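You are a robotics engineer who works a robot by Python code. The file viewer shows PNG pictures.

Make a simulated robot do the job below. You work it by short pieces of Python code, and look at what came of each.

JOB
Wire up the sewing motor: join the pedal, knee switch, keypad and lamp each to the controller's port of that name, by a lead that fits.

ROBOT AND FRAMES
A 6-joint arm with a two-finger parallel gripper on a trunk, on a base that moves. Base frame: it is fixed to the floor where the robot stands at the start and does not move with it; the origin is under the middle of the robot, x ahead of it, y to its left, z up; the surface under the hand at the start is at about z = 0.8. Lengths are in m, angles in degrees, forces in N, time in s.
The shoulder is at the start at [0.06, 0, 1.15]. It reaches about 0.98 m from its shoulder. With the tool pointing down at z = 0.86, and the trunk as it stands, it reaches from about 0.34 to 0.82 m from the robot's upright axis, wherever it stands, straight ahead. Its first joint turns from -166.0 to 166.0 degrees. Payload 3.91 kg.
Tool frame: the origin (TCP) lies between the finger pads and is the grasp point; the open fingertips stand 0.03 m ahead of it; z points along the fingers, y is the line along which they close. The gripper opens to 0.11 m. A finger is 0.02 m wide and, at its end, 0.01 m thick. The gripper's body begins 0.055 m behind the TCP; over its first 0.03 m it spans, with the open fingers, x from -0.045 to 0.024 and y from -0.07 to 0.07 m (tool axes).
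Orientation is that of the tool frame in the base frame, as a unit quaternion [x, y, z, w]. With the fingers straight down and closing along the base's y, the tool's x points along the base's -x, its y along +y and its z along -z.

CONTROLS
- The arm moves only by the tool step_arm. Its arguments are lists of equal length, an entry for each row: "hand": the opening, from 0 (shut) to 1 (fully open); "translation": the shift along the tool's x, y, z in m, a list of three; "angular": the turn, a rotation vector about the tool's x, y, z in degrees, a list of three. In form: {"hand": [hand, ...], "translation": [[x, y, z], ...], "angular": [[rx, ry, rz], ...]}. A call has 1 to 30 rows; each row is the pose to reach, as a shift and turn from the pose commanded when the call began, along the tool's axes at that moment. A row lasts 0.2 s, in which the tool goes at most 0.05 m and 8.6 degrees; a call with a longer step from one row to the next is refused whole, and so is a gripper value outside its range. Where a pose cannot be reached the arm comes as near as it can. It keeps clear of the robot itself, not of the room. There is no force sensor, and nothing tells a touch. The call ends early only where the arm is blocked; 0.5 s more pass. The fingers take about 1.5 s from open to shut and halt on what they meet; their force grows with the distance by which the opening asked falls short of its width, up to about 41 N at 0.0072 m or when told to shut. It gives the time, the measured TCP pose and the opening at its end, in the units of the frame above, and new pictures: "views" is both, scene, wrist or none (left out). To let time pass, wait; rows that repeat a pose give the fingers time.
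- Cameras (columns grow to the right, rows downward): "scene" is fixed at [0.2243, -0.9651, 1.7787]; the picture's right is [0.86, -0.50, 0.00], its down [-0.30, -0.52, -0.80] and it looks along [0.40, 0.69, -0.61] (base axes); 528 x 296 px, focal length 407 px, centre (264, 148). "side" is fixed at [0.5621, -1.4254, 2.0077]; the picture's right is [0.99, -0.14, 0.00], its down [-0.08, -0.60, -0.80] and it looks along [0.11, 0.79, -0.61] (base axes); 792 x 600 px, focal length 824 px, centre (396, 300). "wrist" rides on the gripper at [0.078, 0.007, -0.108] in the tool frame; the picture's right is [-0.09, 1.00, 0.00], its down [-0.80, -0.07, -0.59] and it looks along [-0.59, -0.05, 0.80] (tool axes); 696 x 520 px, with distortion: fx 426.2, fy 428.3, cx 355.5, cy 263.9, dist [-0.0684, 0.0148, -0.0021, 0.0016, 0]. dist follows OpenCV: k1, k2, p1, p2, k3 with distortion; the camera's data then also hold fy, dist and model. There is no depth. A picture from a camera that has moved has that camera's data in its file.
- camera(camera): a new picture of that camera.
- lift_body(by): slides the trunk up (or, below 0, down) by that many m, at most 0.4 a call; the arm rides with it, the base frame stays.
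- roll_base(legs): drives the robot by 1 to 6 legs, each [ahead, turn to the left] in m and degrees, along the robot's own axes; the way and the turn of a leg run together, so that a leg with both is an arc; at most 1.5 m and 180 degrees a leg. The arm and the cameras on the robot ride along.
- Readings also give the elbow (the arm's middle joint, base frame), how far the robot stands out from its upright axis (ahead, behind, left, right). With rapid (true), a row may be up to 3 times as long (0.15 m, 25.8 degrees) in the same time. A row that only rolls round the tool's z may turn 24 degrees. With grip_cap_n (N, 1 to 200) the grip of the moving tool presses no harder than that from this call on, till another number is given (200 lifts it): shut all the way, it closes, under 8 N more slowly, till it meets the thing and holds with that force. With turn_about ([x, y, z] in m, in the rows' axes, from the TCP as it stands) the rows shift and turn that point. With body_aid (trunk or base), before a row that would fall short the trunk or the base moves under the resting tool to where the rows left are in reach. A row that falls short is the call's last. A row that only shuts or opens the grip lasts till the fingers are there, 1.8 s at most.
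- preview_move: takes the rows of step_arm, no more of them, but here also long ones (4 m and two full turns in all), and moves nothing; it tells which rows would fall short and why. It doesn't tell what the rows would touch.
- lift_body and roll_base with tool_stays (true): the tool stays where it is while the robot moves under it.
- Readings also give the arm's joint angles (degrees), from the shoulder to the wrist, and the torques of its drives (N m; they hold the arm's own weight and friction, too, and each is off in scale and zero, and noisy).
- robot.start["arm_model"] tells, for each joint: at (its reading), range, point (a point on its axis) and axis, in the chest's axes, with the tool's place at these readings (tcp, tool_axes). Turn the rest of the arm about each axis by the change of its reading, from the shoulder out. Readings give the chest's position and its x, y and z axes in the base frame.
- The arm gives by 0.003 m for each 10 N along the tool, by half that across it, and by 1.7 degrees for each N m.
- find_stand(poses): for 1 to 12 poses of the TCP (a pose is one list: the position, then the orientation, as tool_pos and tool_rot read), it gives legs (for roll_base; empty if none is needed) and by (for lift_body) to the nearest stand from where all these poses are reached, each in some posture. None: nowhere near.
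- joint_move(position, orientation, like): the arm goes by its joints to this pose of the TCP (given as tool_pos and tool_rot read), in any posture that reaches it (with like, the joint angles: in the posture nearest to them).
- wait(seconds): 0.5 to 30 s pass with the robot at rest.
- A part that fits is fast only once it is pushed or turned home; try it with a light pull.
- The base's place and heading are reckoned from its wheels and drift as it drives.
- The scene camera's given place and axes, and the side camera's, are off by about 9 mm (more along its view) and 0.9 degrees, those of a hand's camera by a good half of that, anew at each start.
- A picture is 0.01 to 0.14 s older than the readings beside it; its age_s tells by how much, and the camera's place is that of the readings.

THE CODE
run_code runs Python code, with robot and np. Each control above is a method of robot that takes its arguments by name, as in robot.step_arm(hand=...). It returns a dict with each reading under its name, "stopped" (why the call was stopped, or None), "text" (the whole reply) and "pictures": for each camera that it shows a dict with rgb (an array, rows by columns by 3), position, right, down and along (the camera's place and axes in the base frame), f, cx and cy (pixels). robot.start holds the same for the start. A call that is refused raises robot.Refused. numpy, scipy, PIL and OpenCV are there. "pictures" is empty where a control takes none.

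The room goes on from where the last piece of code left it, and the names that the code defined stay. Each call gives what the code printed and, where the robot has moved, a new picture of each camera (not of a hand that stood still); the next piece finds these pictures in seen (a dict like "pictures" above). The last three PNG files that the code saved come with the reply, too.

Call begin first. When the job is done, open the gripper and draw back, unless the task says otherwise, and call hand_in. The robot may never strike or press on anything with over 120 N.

Request:
begin()

```text
The code runs in /workdir/runs/start0.
time_s: 0.0
tool_pos: [0.462, 0.1107, 1.2687]
tool_rot: [0.0, 1.0, 0.0, 0.0]
opening: 0.1099
joint angles: [-15.5, 2.1, 0.0, 105.2, 0.0, 72.7, 15.5]
joint torques: [0.11, -13.49, 0.26, -10.78, -0.19, -0.08, 0.17]
elbow: [0.1099, 0.0138, 1.5506]
trunk travel left (down, up): [-0.575, 0.035]
robot x, y, heading: [0.0007, -0.0011, 0.3]
stands out: [0.509, 0.26, 0.263, 0.263]
chest position: [0.0002, -0.0004, 1.1506]
chest axes: [[1.0, 0.0, -0.0001], [0.0, 1.0, 0.0], [0.0001, 0.0, 1.0]]
at 0 s; pictures: scene, wrist, side
```

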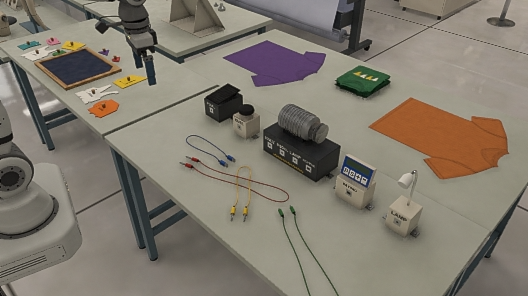

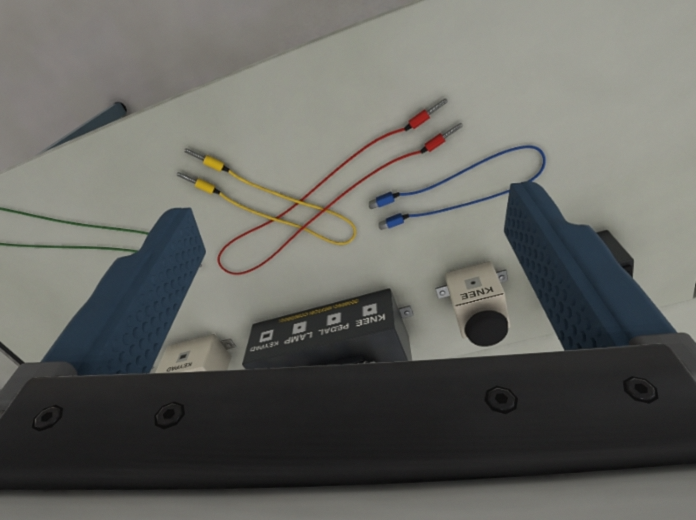

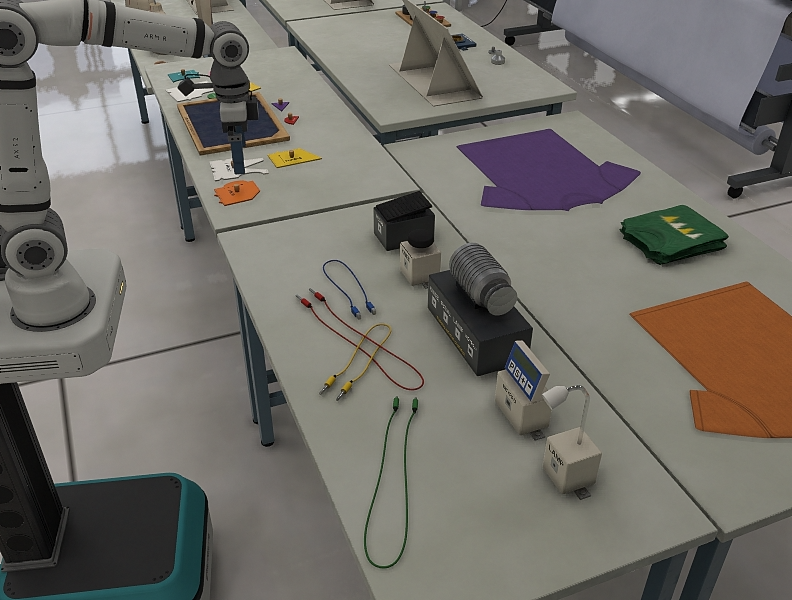

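```python
import json, cv2
from PIL import Image
s=robot.start
for k,v in s.items():
    if k not in('pictures','text'): print(k,v)
for k,p in s['pictures'].items():
    print(k,{a:b for a,b in p.items() if a!='rgb'})
im=s['pictures']['side']['rgb']
Image.fromarray(im[170:600,250:680]).resize((1290,1290),Image.LANCZOS).save('a.png')
im=s['pictures']['wrist']['rgb']
Image.fromarray(im).resize((1392,1040),Image.LANCZOS).save('b.png')
```

```text
stopped None
time_s 0.0
tool_pos [0.462, 0.1107, 1.2687]
tool_rot [0.0, 1.0, 0.0, 0.0]
opening 0.1099
joint angles [-15.5, 2.1, 0.0, 105.2, 0.0, 72.7, 15.5]
joint torques [0.11, -13.49, 0.26, -10.78, -0.19, -0.08, 0.17]
elbow [0.1099, 0.0138, 1.5506]
trunk travel left (down, up) [-0.575, 0.035]
robot x, y, heading [0.0007, -0.0011, 0.3]
stands out [0.509, 0.26, 0.263, 0.263]
chest position [0.0002, -0.0004, 1.1506]
chest axes [[1.0, 0.0, -0.0001], [0.0, 1.0, 0.0], [0.0001, 0.0, 1.0]]
arm_model {'at': [-15.53, 2.06, 0.0, 105.25, 0.0, 72.69, 15.54], 'range': [[-164.0, 164.0], [-84.0, 118.0], [0.0, 0.0], [2.0, 147.0], [-164.0, 164.0], [-115.0, 115.0], [-172.0, 172.0]], 'point': [[0.0599, 0.0, -0.1598], [0.0599, 0.0, 0.0002], [0.0641, 0.0011, 0.1201], [0.1101, 0.0139, 0.3985], [0.2299, 0.0472, 0.3994], [0.4613, 0.1115, 0.3246], [0.4613, 0.1115, 0.2546]], 'axis': [[0.0001, 0.0, -1.0], [-0.2677, 0.9635, 0.0], [0.0, 0.0, 0.0], [-0.2677, 0.9635, 0.0], [0.9199, 0.2556, -0.2974], [-0.2677, 0.9635, 0.0001], [0.0001, 0.0001, -1.0]], 'slides': [False, False, False, False, False, False, False], 'tcp': [0.4613, 0.1115, 0.1196], 'tool_axes': [[-1.0, 0.0003, -0.0001], [0.0003, 1.0, 0.0001], [0.0001, 0.0001, -1.0]]}
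scene {'position': array([ 0.2243, -0.9651,  1.7787]), 'right': array([ 0.8643, -0.5029,  0.    ]), 'down': array([-0.3048, -0.5239, -0.7954]), 'along': array([ 0.4   ,  0.6875, -0.6061]), 'f': 406.6, 'cx': 264.0, 'cy': 148.0, 'age_s': 0.097}
wrist {'position': array([0.3841, 0.1185, 1.3781]), 'right': array([0.0888, 0.9961, 0.001 ]), 'down': array([ 0.8003, -0.072 ,  0.5952]), 'along': array([ 0.5929, -0.0521, -0.8036]), 'f': 426.2, 'cx': 355.5, 'cy': 263.9, 'fy': 428.3, 'dist': array([-0.0684,  0.0148, -0.0021,  0.0016,  0.    ]), 'model': 'radial', 'age_s': 0.094}
side {'position': array([ 0.5621, -1.4254,  2.0077]), 'right': array([ 0.9908, -0.1356,  0.    ]), 'down': array([-0.0822, -0.6011, -0.795 ]), 'along': array([ 0.1078,  0.7876, -0.6067]), 'f': 824.2, 'cx': 396.0, 'cy': 300.0, 'age_s': 0.094}
at 0 s; pictures: a.png, b.png
```

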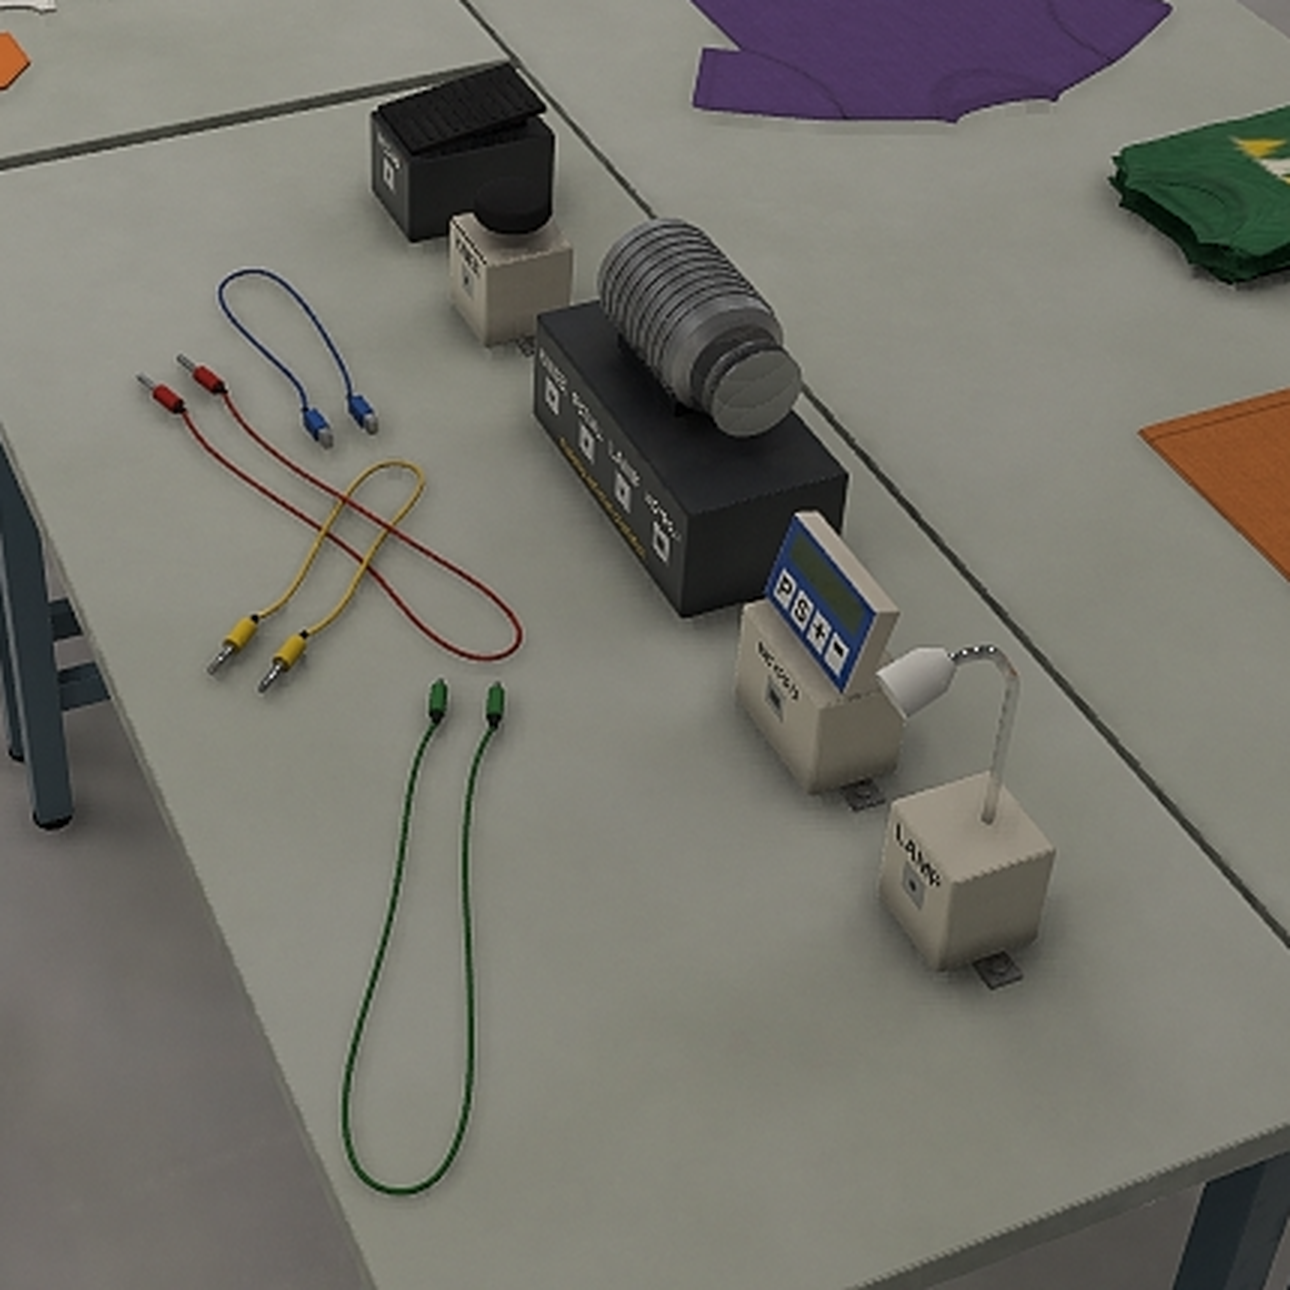

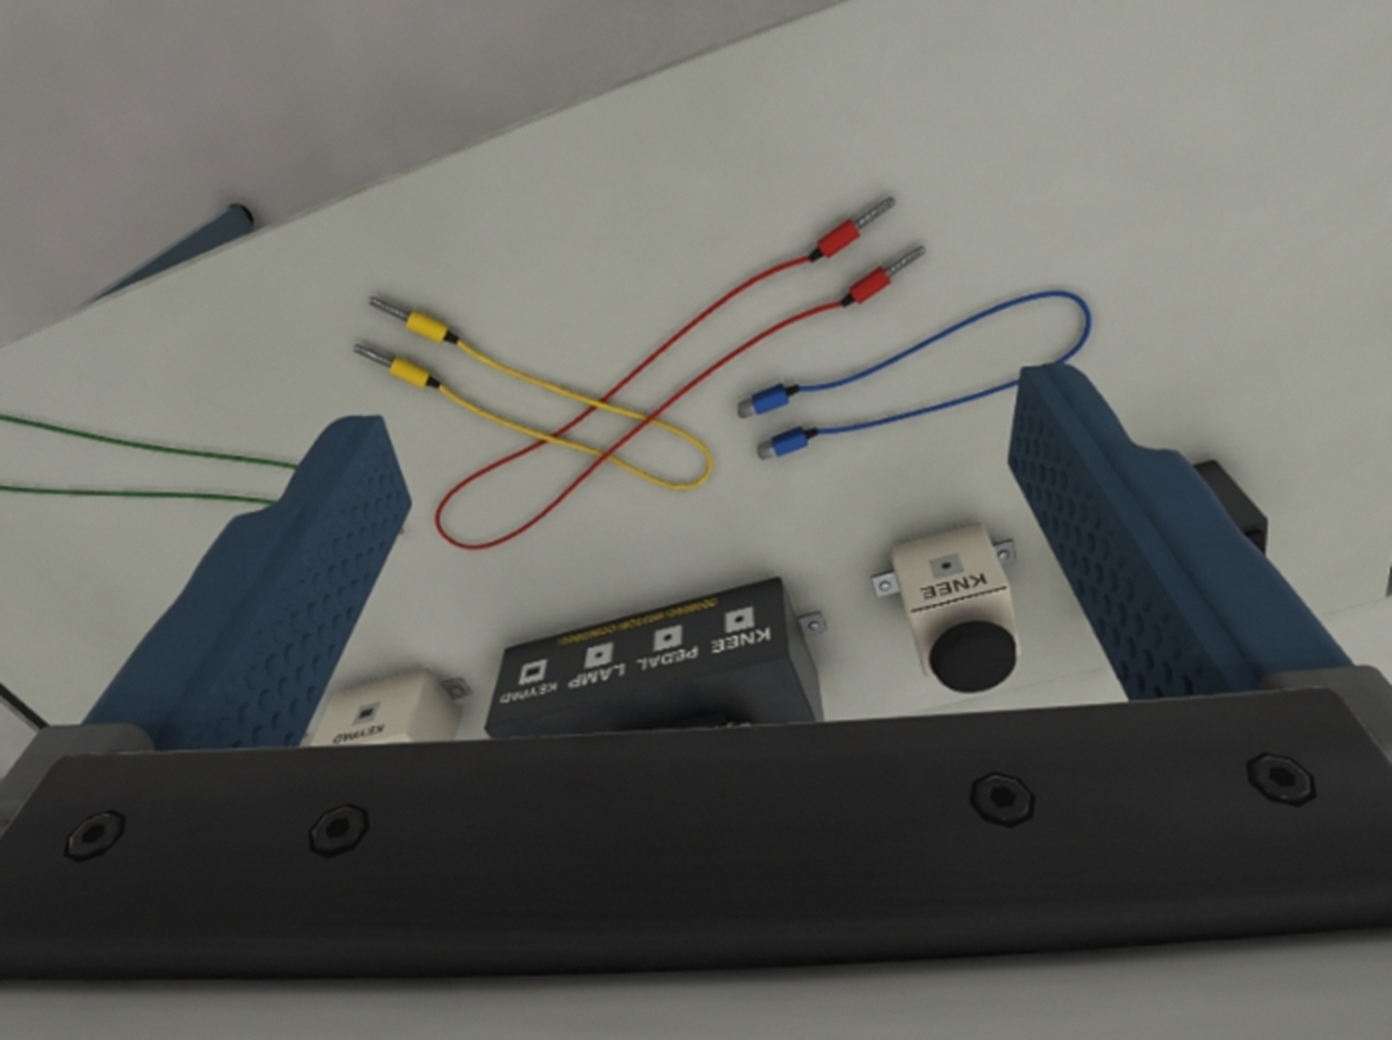

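```python
from scipy.spatial.transform import Rotation as Rot
np.set_printoptions(precision=4,suppress=True,linewidth=150)
def ray(p,u,v):
    if 'dist' in p:
        K=np.array([[p['f'],0,p['cx']],[0,p['fy'],p['cy']],[0,0,1]])
        x,y=cv2.undistortPointsIter(np.array([[[u,v]]],float),K,np.array(p['dist'],float),None,None,(3,50,1e-9))[0,0]
    else:
        x=(u-p['cx'])/p['f'];y=(v-p['cy'])/p['f']
    d=np.array(p['along'])+x*np.array(p['right'])+y*np.array(p['down'])
    return np.array(p['position'],float),d/np.linalg.norm(d)
def onz(p,u,v,z):
    o,d=ray(p,u,v); return o+d*(z-o[2])/d[2]
def proj(p,X):
    X=np.atleast_2d(np.array(X,float))-p['position']
    c=np.stack([X@p['right'],X@p['down'],X@p['along']],1)
    if 'dist' in p:
        K=np.array([[p['f'],0,p['cx']],[0,p['fy'],p['cy']],[0,0,1]])
        return cv2.projectPoints(c,np.zeros(3),np.zeros(3),K,np.array(p['dist'],float))[0][:,0]
    return np.stack([c[:,0]/c[:,2]*p['f']+p['cx'],c[:,1]/c[:,2]*p['f']+p['cy']],1)
def tri(obs):
    A=np.zeros((3,3));b=np.zeros(3);rs=[]
    for p,u,v in obs:
        o,d=ray(p,u,v);M=np.eye(3)-np.outer(d,d);A+=M;b+=M@o;rs.append((o,M))
    X=np.linalg.solve(A,b)
    return X,np.array([np.linalg.norm(M@(X-o)) for o,M in rs])
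W=s['pictures']['wrist'];S=s['pictures']['side']
pts={'cKNEE':((739,619),(552,398)),'cPEDAL':((667,637),(587,443)),'cLAMP':((598,655),(623,492)),'cKEY':((533,671),(661,543)),
'KNEE':((946,565),(467,279)),'KEY':((366,712),(775,699)),'red1':((838,238),(167,398)),'red2':((869,285),(207,379)),
'yel1':((427,326),(241,633)),'yel2':((410,371),(289,652)),'blu1':((770,400),(316,423)),'blu2':((790,441),(361,409))}
for k,(a,b) in pts.items():
    print(k,*tri([(W,a[0]/2,a[1]/2),(S,250+b[0]/3,170+b[1]/3)]))
for k,b,z in [('g1',(438,699),.81),('g2',(496,703),.81),('LAMP',(913,885),.85),('PEDAL',(389,175),.85),('e1',(0,420),.8),('e2',(375,1288),.8),('e3',(0,160),.8),('gl',(400,1190),.8)]:
    print(k,onz(S,250+b[0]/3,170+b[1]/3,z))
```

```text
cKNEE [0.8693 0.0941 0.8322] [0.0136 0.0136]
cPEDAL [0.8848 0.0309 0.8338] [0.0123 0.0123]
cLAMP [ 0.9003 -0.0322  0.8349] [0.0122 0.0122]
cKEY [ 0.9159 -0.094   0.8351] [0.0116 0.0116]
KNEE [0.8264 0.2661 0.8319] [0.0134 0.0134]
KEY [ 0.9577 -0.265   0.8367] [0.0105 0.0105]
red1 [0.5696 0.187  0.7861] [0.0106 0.0106]
red2 [0.6039 0.2081 0.7874] [0.0114 0.0114]
yel1 [ 0.6061 -0.1114  0.7943] [0.0077 0.0077]
yel2 [ 0.6392 -0.1347  0.7941] [0.0085 0.0085]
blu1 [0.6862 0.133  0.7923] [0.0117 0.0117]
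blu2 [0.7236 0.1467 0.7926] [0.0117 0.0117]
g1 [ 0.7275 -0.2168  0.81  ]
g2 [ 0.7664 -0.226   0.81  ]
LAMP [ 0.9879 -0.4561  0.85  ]
PEDAL [0.7674 0.3891 0.85  ]
e1 [0.4275 0.1506 0.8   ]
e2 [ 0.6332 -0.6529  0.8   ]
e3 [0.4259 0.5412 0.8   ]
gl [ 0.6543 -0.5934  0.8   ]
at 0 s; pictures: none, as the robot has not moved
```

```python
r=robot.roll_base(legs=[[0,-76.4],[0.245,0],[0,90],[0.12,0]])
print(r['text'])
```

```text
time_s: 10.9
tool_pos: [0.5894, -0.0069, 1.2705]
tool_rot: [-0.112, 0.994, 0.001, 0.001]
opening: 0.1099
joint angles: [-15.5, 2.0, 0.0, 105.4, 0.0, 72.5, 15.5]
joint torques: [0.12, -13.61, 0.35, -10.38, -0.23, -0.17, 0.21]
elbow: [0.2704, -0.1796, 1.5464]
trunk travel left (down, up): [-0.575, 0.035]
robot x, y, heading: [0.1647, -0.2188, 12.8]
stands out: [0.509, 0.26, 0.263, 0.263]
chest position: [0.1652, -0.218, 1.1489]
chest axes: [[0.9747, 0.2234, 0.0003], [-0.2234, 0.9747, 0.0], [-0.0003, -0.0001, 1.0]]
at 11 s; pictures: scene, wrist, side
```

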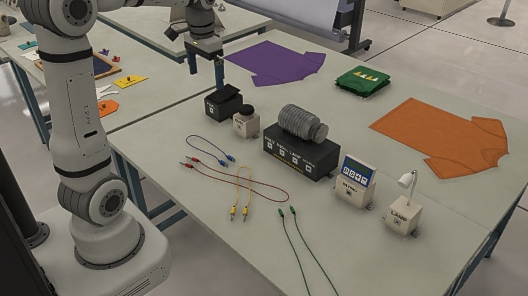

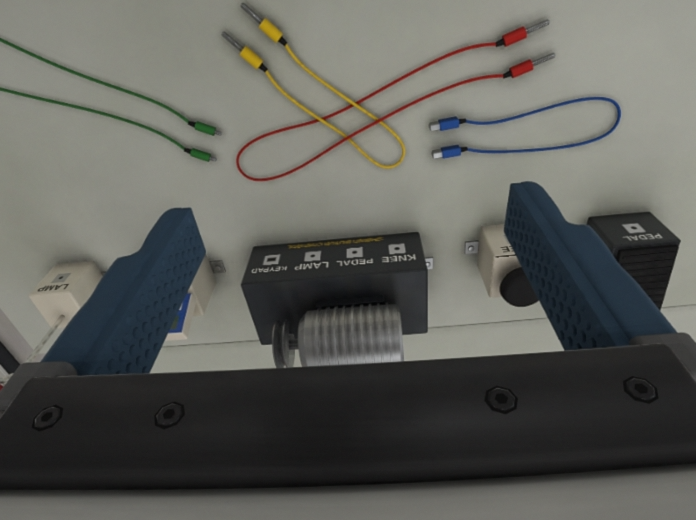

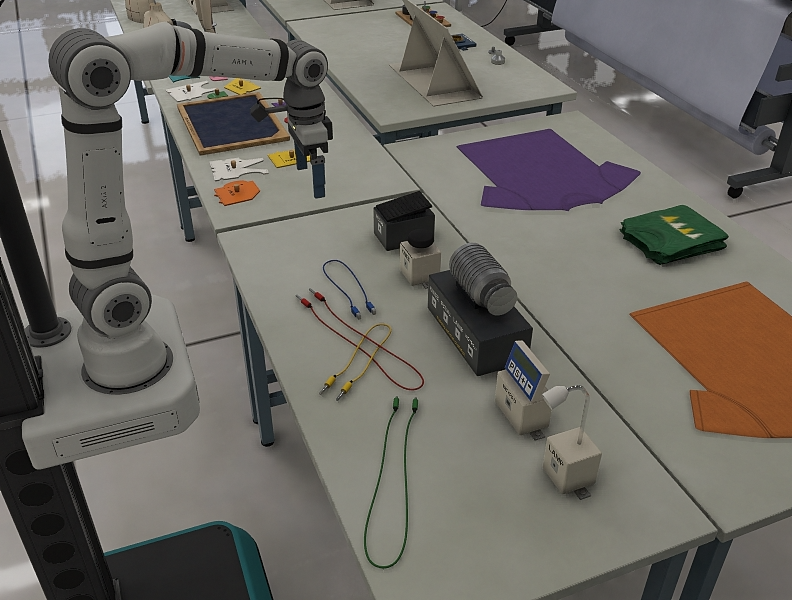

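```python
from scipy.spatial.transform import Slerp
import pickle
YAW=13.9
def nvec(y=None):
    y=np.radians(YAW if y is None else y); return np.array([np.cos(y),np.sin(y),0])
def tvec(y=None):
    y=np.radians(YAW if y is None else y); return np.array([-np.sin(y),np.cos(y),0])
UP=np.array([0,0,1.])
def T2B(n,t,z): return nvec(13.9)*n+tvec(13.9)*t+UP*z
def B2T(X): X=np.array(X); return np.array([X@nvec(13.9),X@tvec(13.9),X[...,2]]).T
def ori(yaw,tilt,roll=0):
    f=nvec(yaw);l=tvec(yaw);th=np.radians(tilt)
    z=f*np.sin(th)-UP*np.cos(th); x=-f*np.cos(th)-UP*np.sin(th)
    R=np.stack([x,l,z],1)
    return Rot.from_rotvec(f*np.radians(roll)).as_matrix()@R
class St: pass
st=St(); st.p=np.array(r['tool_pos']); st.R=Rot.from_quat(r['tool_rot']).as_matrix(); st.hand=1.0; st.last=r
def rows_for(way,hand,step=0.04,astep=7.5):
    P=[];p0,R0=st.p,st.R
    for p1,R1 in way:
        p1=np.array(p1,float)
        rv=Rot.from_matrix(R0.T@R1).as_rotvec()
        n=int(max(1,np.ceil(np.linalg.norm(p1-p0)/step-1e-6),np.ceil(np.degrees(np.linalg.norm(rv))/astep-1e-6)))
        for i in range(1,n+1):
            P.append((p0+(p1-p0)*i/n,R0@Rot.from_rotvec(rv*i/n).as_matrix()))
        p0,R0=p1,R1
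    return P
def pack(P,hand):
    return dict(hand=[float(hand)]*len(P),translation=[(st.R.T@(p-st.p)).tolist() for p,R in P],angular=[np.degrees(Rot.from_matrix(st.R.T@R).as_rotvec()).tolist() for p,R in P])
def meas(r): return np.array(r['tool_pos']),Rot.from_quat(r['tool_rot']).as_matrix()
def path(way,hand=None,step=0.04,astep=7.5,views='wrist',quiet=False,**kw):
    if hand is None: hand=st.hand
    P=rows_for(way,hand,step,astep)
    while P:
        Q,P=P[:20],P[20:]
        a=pack(Q,hand)
        if views and not P: a['views']=views
        r=robot.step_arm(**a,**kw)
        st.hand=hand; st.last=r
        st.p,st.R=Q[-1]
        mp,mR=meas(r)
        e=mp-st.p; ea=np.degrees(Rot.from_matrix(mR@st.R.T).as_rotvec())
        if r['stopped'] or np.linalg.norm(e)>0.012:
            print('STOP',r['text']); 
            st.p,st.R=mp,mR
            raise RuntimeError('stopped')
    if not quiet: print('at',B2T(mp),'err mm',B2T(e)*1000,'deg',ea.round(2),'open',r['opening'],'q',r['joint angles'])
    return r
def move(p,R=None,**kw): return path([(p,st.R if R is None else R)],**kw)
def prev(way):
    a=pack([(np.array(p),R) for p,R in way],st.hand)
    print(robot.preview_move(**a)['text'])
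VIEWS=[]
def snap(r=None,name=None):
    if r is None or 'wrist' not in r['pictures']:
        r=robot.camera(camera='wrist')
    p=dict(r['pictures']['wrist']); p['tp'],p['tR']=meas(r if 'tool_pos' in r else st.last); p['name']=name
    VIEWS.append(p); return p
def show(p,fn,box=None,k=2):
    im=p['rgb'] if isinstance(p,dict) else p
    if box is not None: im=im[box[1]:box[3],box[0]:box[2]]
    Image.fromarray(im).resize((int(im.shape[1]*k),int(im.shape[0]*k)),Image.BICUBIC).save(fn)
prev([(T2B(0.72,-0.215,0.95),ori(YAW,30))])
r=move(T2B(0.72,-0.215,0.95),ori(YAW,30))
print(r['text'])
v=snap(r); show(v,'a.png')
print({a:b for a,b in v.items() if a!='rgb'})
```

```text
would fall short: row 1 (row 1: the arm can't take that pose from this posture; short by 0.029 m and 3.0 degrees; another posture of the arm reaches the last pose; with body_aid the robot looks for a place from which the rows are in reach)
STOP time_s: 13.7
tool_pos: [0.734, -0.0318, 0.9801]
tool_rot: [-0.116, 0.966, 0.029, 0.228]
opening: 0.1099
joint angles: [-6.8, 31.0, 0.0, 120.9, -58.3, 2.9, 63.6]
joint torques: [-0.18, -21.81, 0.22, -6.62, -0.1, -0.32, 0.0]
elbow: [0.4465, -0.1239, 1.4724]
out of reach, approached as far as the arm can: row 9 (row 9: the arm can't take that pose from this posture; short by 0.037 m and 3.0 degrees)
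joints allow a turn about the tool's z of: [120.0, -260.0]
trunk travel left (down, up): [-0.575, 0.035]
robot x, y, heading: [0.1647, -0.2188, 12.8]
stands out: [0.618, 0.26, 0.263, 0.263]
chest position: [0.1662, -0.2178, 1.1496]
chest axes: [[0.9748, 0.2233, -0.0003], [-0.2233, 0.9748, -0.0001], [0.0003, 0.0001, 1.0]]
Traceback (most recent call last):
  File "code4", line 65, in <module>
    r=move(T2B(0.72,-0.215,0.95),ori(YAW,30))
  File "code4", line 50, in move
    def move(p,R=None,**kw): return path([(p,st.R if R is None else R)],**kw)
                                    ~~~~^^^^^^^^^^^^^^^^^^^^^^^^^^^^^^^^^^^^^
  File "code4", line 47, in path
    raise RuntimeError('stopped')
RuntimeError: stopped
at 14 s; pictures: scene, wrist, side
```

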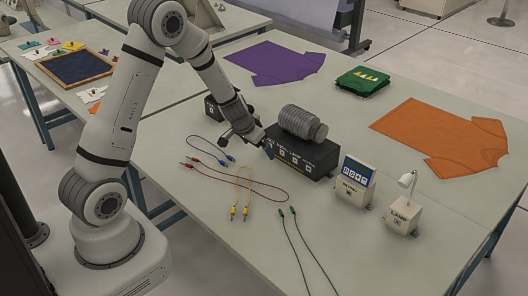

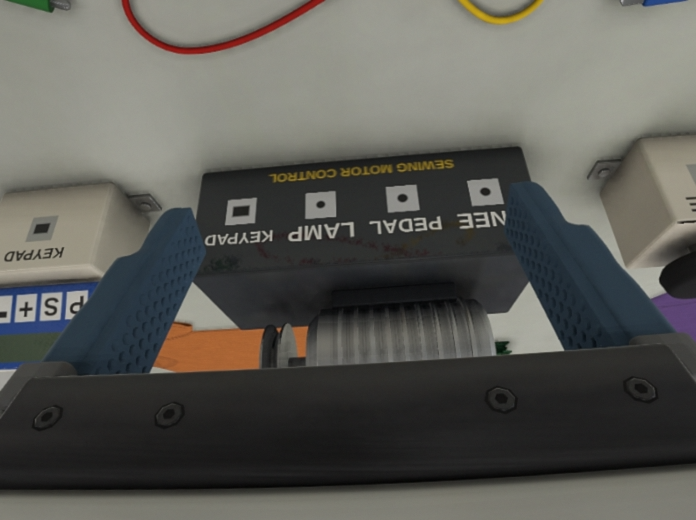

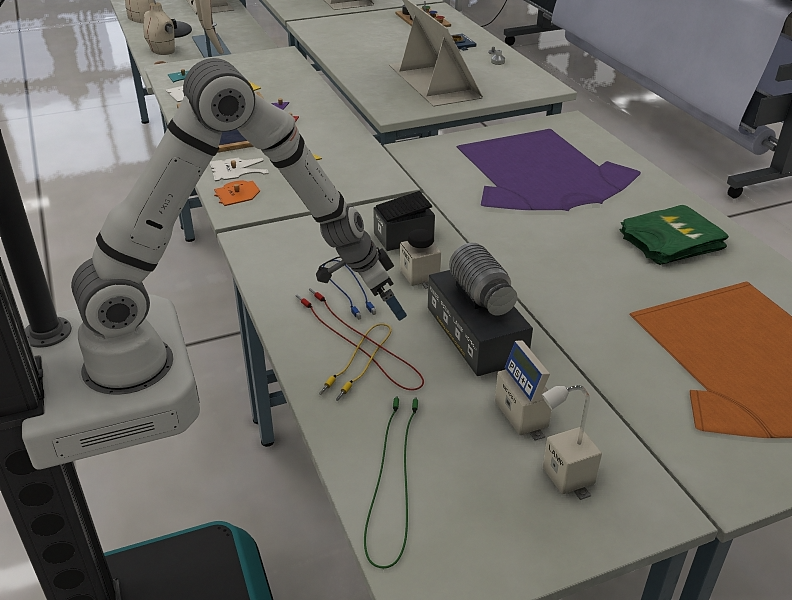

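```python
from scipy.optimize import least_squares
AM=s['arm_model']; JI=[0,1,3,4,5,6]
def fk(q,chest,axes):
    R=np.eye(3);t=np.zeros(3)
    for i in JI:
        a=np.array(AM['axis'][i]);a/=np.linalg.norm(a);c=np.array(AM['point'][i])
        Ri=Rot.from_rotvec(a*np.radians(q[i]-AM['at'][i])).as_matrix()
        t=t+R@(c-Ri@c);R=R@Ri
    C=np.array(axes).T
    return chest+C@(R@np.array(AM['tcp'])+t),C@R@np.array(AM['tool_axes']).T
def ik(p,R,q0,dz=0):
    ch=np.array(st.last['chest position'])+UP*dz;ax=st.last['chest axes']
    def f(x):
        q=np.zeros(7);q[JI]=x
        pp,RR=fk(q,ch,ax)
        return np.r_[(pp-p)*5,Rot.from_matrix(RR@R.T).as_rotvec()]
    o=least_squares(f,np.array(q0,float)[JI]);q=np.zeros(7);q[JI]=o.x
    return q,o.cost
print(fk(st.last['joint angles'],np.array(st.last['chest position']),st.last['chest axes']),meas(st.last))
for dz in(0,-0.15,-0.25,-0.33):
  for tilt in (20,30):
    print('dz',dz,'tilt',tilt)
    for nm,P,yaw in [('ctrl',(0.80,-0.2,.86),YAW),('ctrl0',(0.70,-0.2,.86),YAW),('pedal',(0.82,.19,.86),YAW),('lamp',(0.82,-.68,.86),YAW),('red',(0.6,.045,.82),YAW+112),('yel',(0.56,-.254,.82),YAW-135),('blue',(.70,-.035,.82),YAW-92),('green',(.66,-.38,.82),YAW+70)]:
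        q,c=ik(T2B(*P),ori(yaw,tilt),[0,40,0,100,0,50,(yaw-YAW)*-1],dz)
        print('  ',nm,q.round(0),round(c,6))
```

```text
(array([ 0.7337, -0.0315,  0.9813]), array([[-0.8681, -0.2389,  0.4352],
       [-0.212 ,  0.9711,  0.1101],
       [-0.4489,  0.0033, -0.8936]])) (array([ 0.734 , -0.0318,  0.9801]), array([[-0.869 , -0.2375,  0.434 ],
       [-0.211 ,  0.9714,  0.109 ],
       [-0.4475,  0.0031, -0.8943]]))
dz 0 tilt 20
   ctrl [ -6.  54.   0.  96. -10.  10.  15.] 0.0
   ctrl0 [ -7.  47.   0. 116.  40.  -3. -34.] 0.0
   pedal [-38.  75.   0.  47. -18.  43.  49.] 0.0
   lamp [ 35.  73.   0.  51.  18.  41. -48.] 0.0
   red [ -28.   55.    0.  105.   49.   27. -131.] 0.0
   yel [ -7.  52.   0. 118. -26.  29. 166.] 0.0
   blue [-29.  62.   0.  84. -24.  46. 139.] 0.0
   green [  21.   55.    0.  106.   47.   28. -136.] 0.0
dz 0 tilt 30
   ctrl [ -7.  53.   0. 102.  28.  -6. -23.] 0.0
   ctrl0 [ -8.  47.   0. 121.  11. -19.  -4.] 0.0
   pedal [ -40.   72.    0.   57.  144.  -32. -114.] 0.0
   lamp [ 37.  70.   0.  60.  37.  30. -67.] 0.0
   red [ -24.   57.    0.  104.   62.   35. -145.] 0.0
   yel [-10.  55.   0. 112. -27.  41. 168.] 0.0
   blue [-32.  66.   0.  79. -30.  56. 145.] 0.0
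   green [  25.   57.    0.  105.   57.   36. -148.] 0.0
dz -0.15 tilt 20
   ctrl [-6. 38.  0. 97. -4. 25.  9.] 0.0
   ctrl0 [ -7.  28.   0. 117.  -9.  15.  14.] 0.0
   pedal [-38.  62.   0.  49. -15.  53.  45.] 0.0
   lamp [ 35.  60.   0.  53.  15.  51. -44.] 0.0
   red [ -28.   37.    0.  108.   34.   38. -113.] 0.0
   yel [ -7.  31.   0. 121. -18.  45. 156.] 0.0
   blue [-29.  47.   0.  88. -21.  57. 133.] 0.0
   green [  21.   36.    0.  110.   33.   39. -119.] 0.0
dz -0.15 tilt 30
   ctrl [ -7.  36.   0. 104. -17.  10.  21.] 0.0
   ctrl0 [ -8.  27.   0. 123. -89.   3.  95.] 0.0
   pedal [-40.  58.   0.  60. -28.  41.  57.] 0.0
   lamp [ 37.  57.   0.  63.  29.  40. -57.] 0.0
   red [ -24.   39.    0.  109.   47.   43. -127.] 0.0
   yel [-10.  35.   0. 117. -21.  55. 160.] 0.0
   blue [-32.  50.   0.  84. -27.  66. 139.] 0.0
   green [  25.   38.    0.  109.   44.   45. -132.] 0.0
dz -0.25 tilt 20
   ctrl [-6. 30.  0. 93. -3. 36.  7.] 0.0
   ctrl0 [ -7.  18.   0. 113.  -5.  29.  10.] 0.0
   pedal [-38.  58.   0.  42. -13.  64.  41.] 0.0
   lamp [ 35.  56.   0.  46.  13.  62. -41.] 0.0
   red [ -28.   27.    0.  106.   27.   48. -104.] 0.0
   yel [ -7.  20.   0. 119. -15.  58. 151.] 0.0
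   blue [-29.  39.   0.  86. -19.  67. 129.] 0.0
   green [  21.   26.    0.  107.   26.   50. -110.] 0.0
dz -0.25 tilt 30
   ctrl [ -7.  27.   0. 101.  -8.  22.  12.] 0.0
   ctrl0 [ -8.  16.   0. 120. -13.  15.  19.] 0.0
   pedal [-40.  53.   0.  55. -24.  51.  51.] 0.0
   lamp [ 37.  51.   0.  58.  24.  49. -50.] 0.0
   red [ -24.   28.    0.  107.   40.   51. -116.] 0.0
   yel [-10.  24.   0. 115. -19.  67. 155.] 0.0
   blue [-32.  42.   0.  82. -26.  75. 134.] 0.0
   green [  25.   28.    0.  107.   38.   55. -121.] 0.0
dz -0.33 tilt 20
   ctrl [-6. 26.  0. 87. -2. 47.  7.] 0.0
   ctrl0 [ -7.  12.   0. 107.  -3.  41.   9.] 0.0
   pedal [-38.  59.   0.  27. -12.  78.  38.] 0.0
   lamp [ 35.  56.   0.  34.  12.  74. -38.] 0.0
   red [-28.  21.   0. 101.  24.  58. -98.] 0.0
   yel [ -7.  12.   0. 114. -13.  70. 148.] 0.0
   blue [-29.  34.   0.  81. -18.  77. 126.] 0.0
   green [  21.   20.    0.  103.   23.   60. -105.] 0.0
dz -0.33 tilt 30
   ctrl [-7. 22.  0. 96. -5. 33.  9.] 0.0
   ctrl0 [ -8.   9.   0. 114.  -8.  27.  13.] 0.0
   pedal [-40.  51.   0.  46. -21.  61.  46.] 0.0
   lamp [ 37.  48.   0.  50.  21.  58. -45.] 0.0
   red [ -24.   22.    0.  103.   35.   60. -108.] 0.0
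   yel [-10.  17.   0. 111. -18.  78. 151.] 0.0
   blue [-32.  37.   0.  78. -25.  84. 130.] 0.0
   green [  25.   22.    0.  103.   34.   63. -114.] 0.0
at 14 s; pictures: none, as the robot has not moved
```

```python
print('platform corners',B2T(onz(S,196,385,0.97)),B2T(onz(S,172,297,0.97)))
r=move(T2B(0.66,-0.2,1.10),ori(YAW,12),astep=4)
r=move(T2B(0.64,-0.215,1.30),ori(YAW,12))
r=robot.lift_body(by=-0.25); print(r['text']); st.last=r; st.p,st.R=meas(r)
```

```text
platform corners [ 0.2714 -0.3582  0.97  ] [ 0.2756 -0.0731  0.97  ]
at [ 0.6576 -0.1998  1.0977] err mm [-2.4455  0.1857 -2.3   ] deg [ 0.15 -0.01  0.09] open 0.1099 q [-7.7, 16.7, 0.0, 115.8, -2.0, 35.5, 8.1]
at [ 0.6386 -0.2159  1.3019] err mm [-1.3735 -0.9395  1.9   ] deg [0.13 0.1  0.09] open 0.1099 q [-5.6, 3.1, 0.0, 99.7, -0.8, 65.3, 4.7]
time_s: 20.7
tool_pos: [0.6732, -0.0567, 1.0499]
tool_rot: [-0.121, 0.987, 0.014, 0.103]
opening: 0.1099
joint angles: [-5.7, 3.2, 0.0, 99.9, -0.9, 65.0, 4.9]
joint torques: [0.26, -13.97, 0.25, -10.86, -0.27, -0.39, 0.19]
elbow: [0.2819, -0.1855, 1.3]
trunk travel left (down, up): [-0.325, 0.285]
robot x, y, heading: [0.1647, -0.2188, 12.8]
stands out: [0.562, 0.26, 0.263, 0.263]
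chest position: [0.1665, -0.2177, 0.9022]
chest axes: [[0.9748, 0.2232, -0.0001], [-0.2232, 0.9748, -0.0001], [0.0001, 0.0001, 1.0]]
at 21 s; pictures: scene, wrist, side
```

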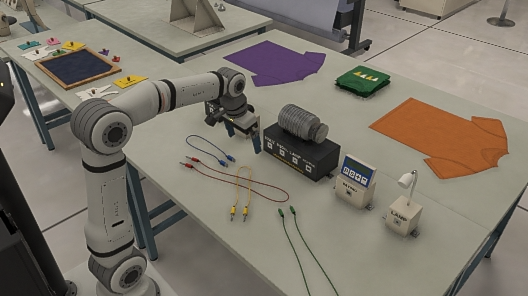

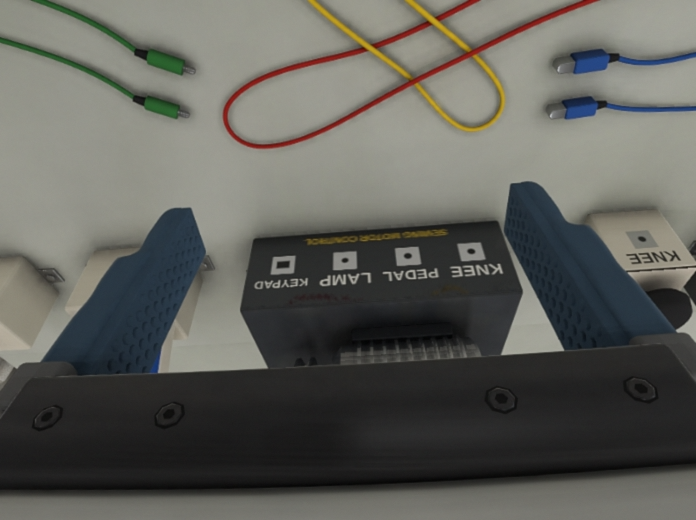

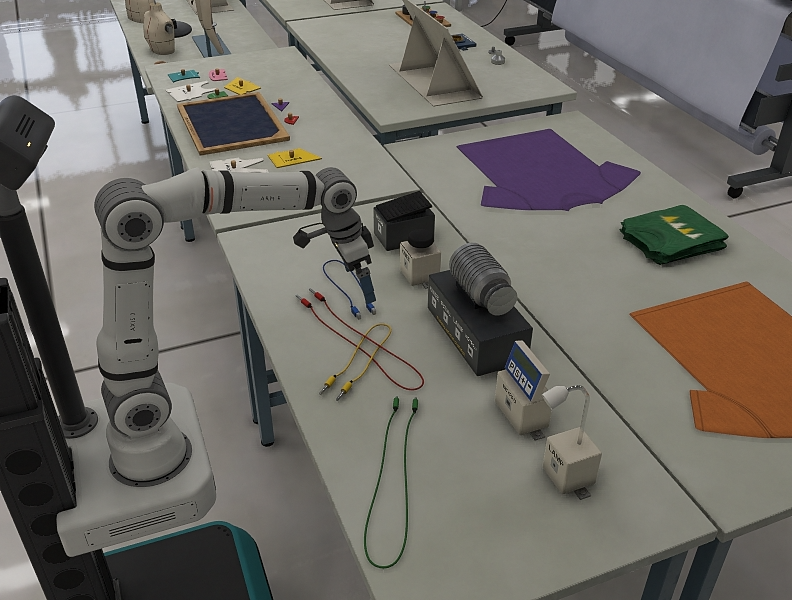

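```python
def snap(r=None,name=None):
    if r is None or 'wrist' not in r['pictures']:
        r=robot.camera(camera='wrist')
    p=dict(r['pictures']['wrist']); p['tp'],p['tR']=meas(r if 'tool_pos' in r else st.last); p['name']=name
    p['cp'],p['cR']=st.p.copy(),st.R.copy(); p['q']=st.last['joint angles']; p['open']=st.last['opening']; p['chest']=st.last['chest position']
    VIEWS.append(p); p['i']=len(VIEWS)-1; return p
def sheet(vs,fn,cols=3,k=0.66):
    ims=[cv2.resize(v['rgb'] if isinstance(v,dict) else v,None,fx=k,fy=k,interpolation=cv2.INTER_AREA if k<1 else cv2.INTER_CUBIC) for v in vs]
    while len(ims)%cols: ims.append(ims[0]*0)
    Image.fromarray(np.vstack([np.hstack(ims[i:i+cols]) for i in range(0,len(ims),cols)])).save(fn)
snap()
for P,yaw,tilt,roll in [((0.72,-0.21,0.94),0,25,0),((0.77,-0.16,0.89),0,30,0),((0.77,-0.26,0.89),0,30,0),((0.76,-0.30,0.92),30,25,0),((0.76,-0.10,0.92),-30,25,0),((0.77,-0.21,0.96),0,5,0),((0.76,-0.18,0.93),0,20,20),((0.76,-0.24,0.93),0,20,-20)]:
    r=move(T2B(*P),ori(YAW+yaw,tilt,roll)); snap(r)
sheet(VIEWS,'a.png')
```

```text
at [ 0.7196 -0.2092  0.9394] err mm [-0.3824  0.8016 -0.6   ] deg [-0.24 -0.05 -0.07] open 0.1099 q [-6.3, 13.4, 0.0, 107.4, -4.3, 34.5, 8.3]
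at [ 0.7701 -0.1604  0.8904] err mm [ 0.1189 -0.4013  0.4   ] deg [-0.26 -0.04 -0.06] open 0.1099 q [-11.5, 22.4, 0.0, 104.0, -13.0, 24.7, 21.0]
at [ 0.7723 -0.2603  0.8908] err mm [ 2.2726 -0.3454  0.8   ] deg [-0.21 -0.39 -0.06] open 0.1099 q [0.0, 21.6, 0.0, 105.3, 0.8, 22.9, -1.7]
at [ 0.7593 -0.2993  0.9221] err mm [-0.659   0.7211  2.1   ] deg [-0.31 -0.17  0.06] open 0.1099 q [9.0, 21.7, 0.0, 98.1, 23.2, 42.9, -54.8]
at [ 0.7572 -0.0991  0.9214] err mm [-2.8328  0.9054  1.4   ] deg [-0.35 -0.38 -0.1 ] open 0.1099 q [-22.1, 25.1, 0.0, 92.9, -26.7, 48.7, 66.6]
at [ 0.7659 -0.2093  0.9622] err mm [-4.0576  0.6692  2.2   ] deg [ 0.21 -0.17  0.26] open 0.1099 q [-5.2, 27.2, 0.0, 80.1, -0.3, 67.4, 4.0]
at [ 0.7586 -0.181   0.9324] err mm [-1.3767 -1.0442  2.4   ] deg [-0.3  -0.15  0.11] open 0.1099 q [-1.7, 20.9, 0.0, 98.5, 27.6, 42.6, -13.5]
at [ 0.7594 -0.2403  0.9322] err mm [-0.5811 -0.2697  2.2   ] deg [-0.11 -0.2   0.1 ] open 0.1099 q [-9.5, 21.7, 0.0, 97.3, -30.6, 46.8, 23.3]
at 32 s; pictures: scene, wrist, side, a.png
```

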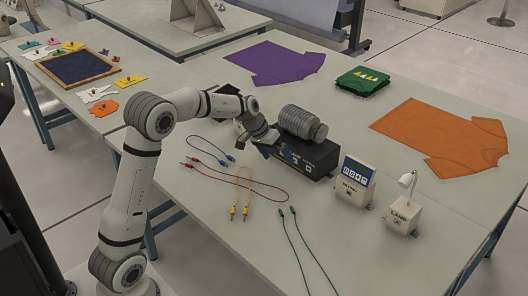

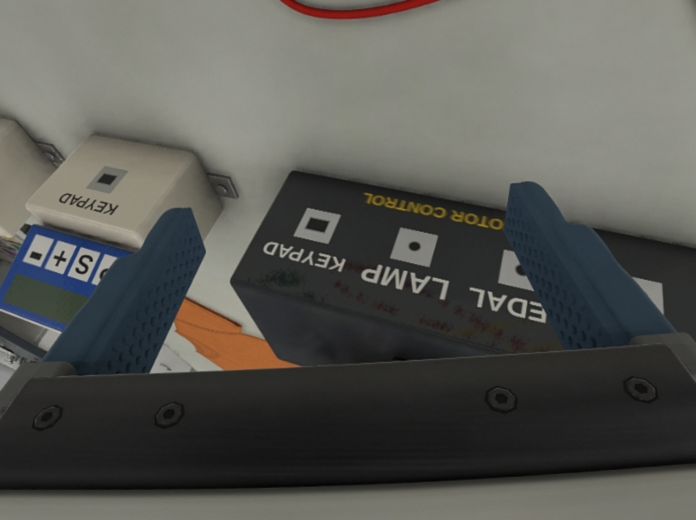

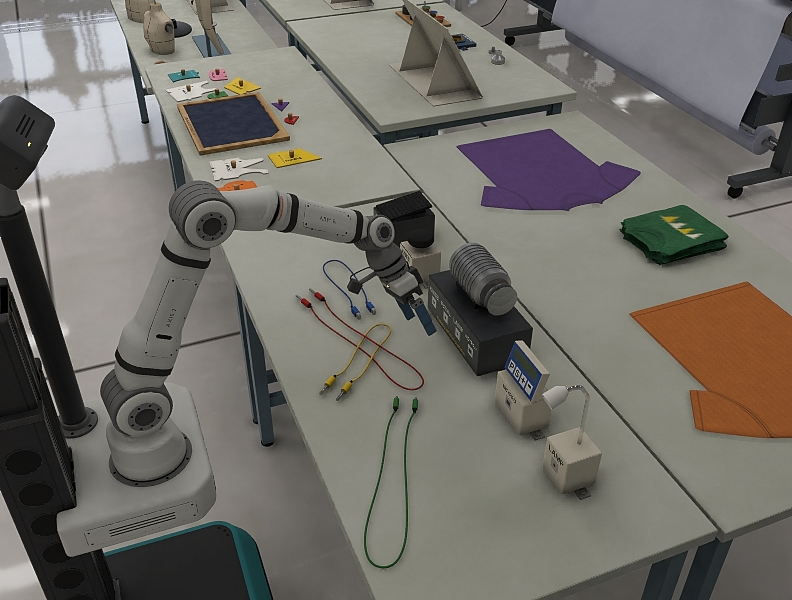

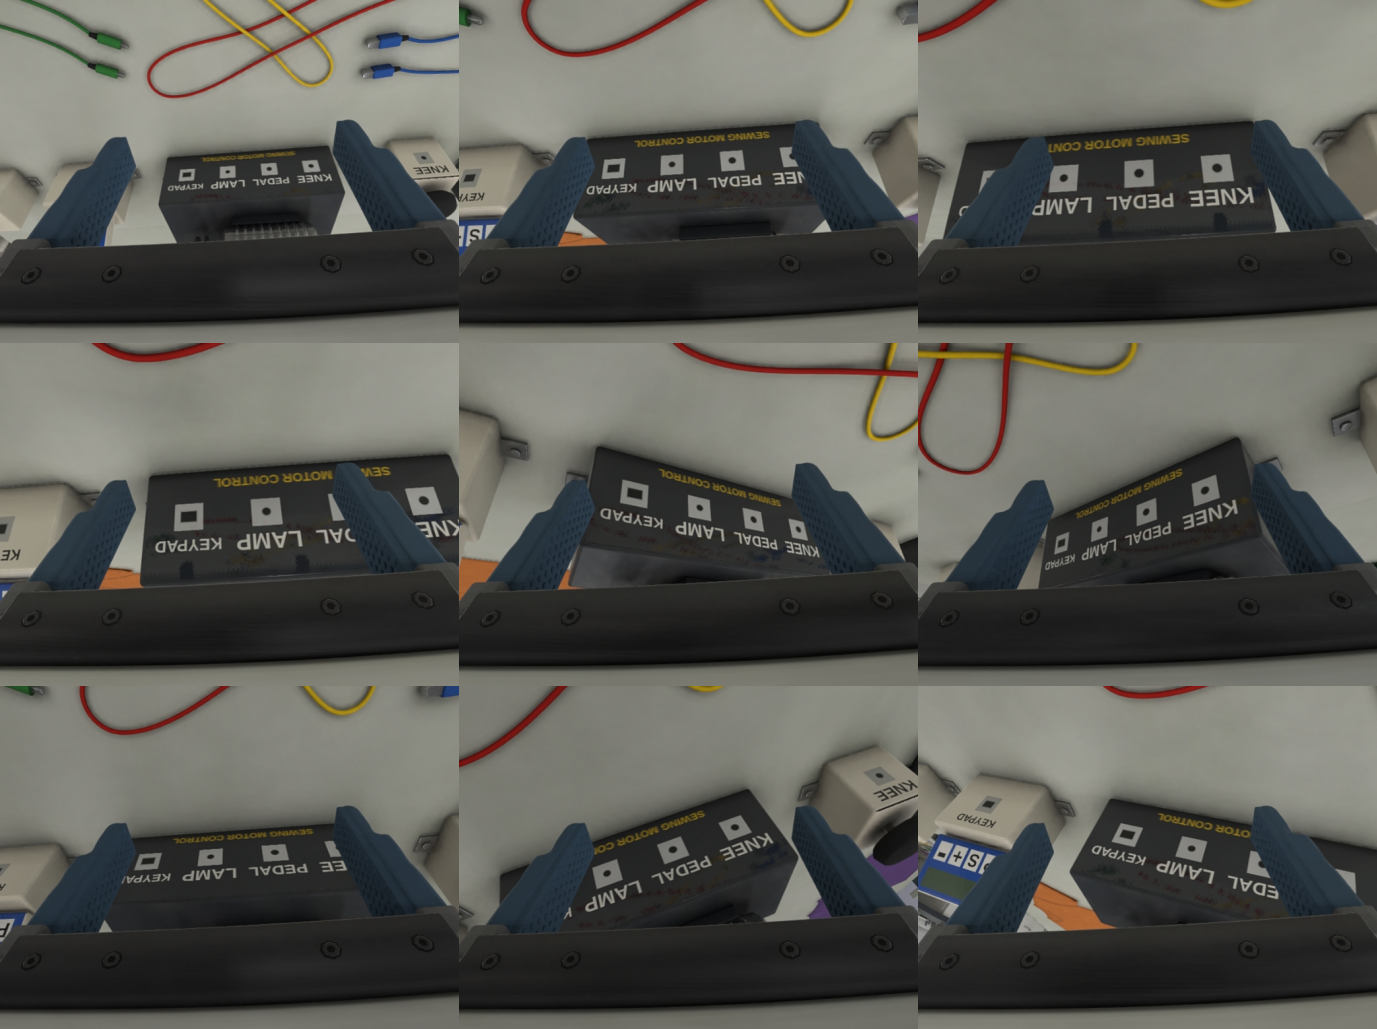

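```python
from scipy import ndimage as ndi
def holes(v,thr=None):
    g=cv2.cvtColor(v['rgb'],cv2.COLOR_RGB2GRAY).astype(np.float32)
    k=4
    G=cv2.resize(g,None,fx=k,fy=k,interpolation=cv2.INTER_CUBIC)
    out=[]
    m=G<(thr or 72)
    lab,n=ndi.label(m)
    for i,sl in enumerate(ndi.find_objects(lab)):
        h=sl[0].stop-sl[0].start;w=sl[1].stop-sl[1].start
        if not(3*k<=h<=30*k and 3*k<=w<=34*k): continue
        mm=lab[sl]==i+1
        if mm.sum()<0.6*h*w*0.8: continue
        y,x=ndi.center_of_mass(mm)
        out.append(((x+sl[1].start+.5)/k-.5,(y+sl[0].start+.5)/k-.5,mm.sum()/k/k))
    return np.array(out)
P0={'cKNEE':[0.8693,0.0941,0.84],'cPEDAL':[0.8848,0.0309,0.84],'cLAMP':[0.9003,-0.0322,0.84],'cKEY':[0.9159,-0.094,0.84]}
ims=[]
for v in VIEWS:
    H=holes(v); im=v['rgb'].copy()
    for x,y,a in H: cv2.circle(im,(int(round(x)),int(round(y))),2,(255,0,0),-1)
    for k_,X in P0.items():
        u=proj(v,X)[0]; cv2.circle(im,(int(u[0]),int(u[1])),3,(0,255,0),1)
    ims.append(im)
sheet(ims,'a.png')
for v in VIEWS: print((v['tR'].T@(v['position']-v['tp']))*1000, v['tR'].T@v['right'], v['tR'].T@v['along'])
```

```text
[  77.7978    7.4312 -111.171 ] [-0.0875  0.9962 -0.0013] [-0.5926 -0.051   0.8038]
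[  76.8572    6.3661 -108.8923] [-0.0871  0.9962 -0.0002] [-0.5922 -0.0516  0.8043]
[  78.2981    7.3166 -108.9164] [-0.089   0.996  -0.0009] [-0.5909 -0.052   0.805 ]
[  76.4373    6.4668 -107.3277] [-0.0858  0.9963 -0.0018] [-0.5904 -0.0495  0.8056]
[  78.0967    6.4036 -109.1833] [-0.0896  0.996  -0.0008] [-0.5922 -0.0527  0.8041]
[  76.1683    6.6043 -109.4097] [-0.0883  0.9962 -0.0003] [-0.5929 -0.0523  0.8036]
[  75.5568    7.5222 -108.5032] [-0.0886  0.9961  0.0024] [-0.594  -0.0548  0.8026]
[  77.7436    7.1178 -108.2503] [-0.0884  0.9961 -0.0011] [-0.5938 -0.0518  0.803 ]
[  77.3511    6.9309 -108.7585] [-0.0872  0.9962 -0.0003] [-0.5932 -0.0518  0.8034]
at 32 s; pictures: a.png
```

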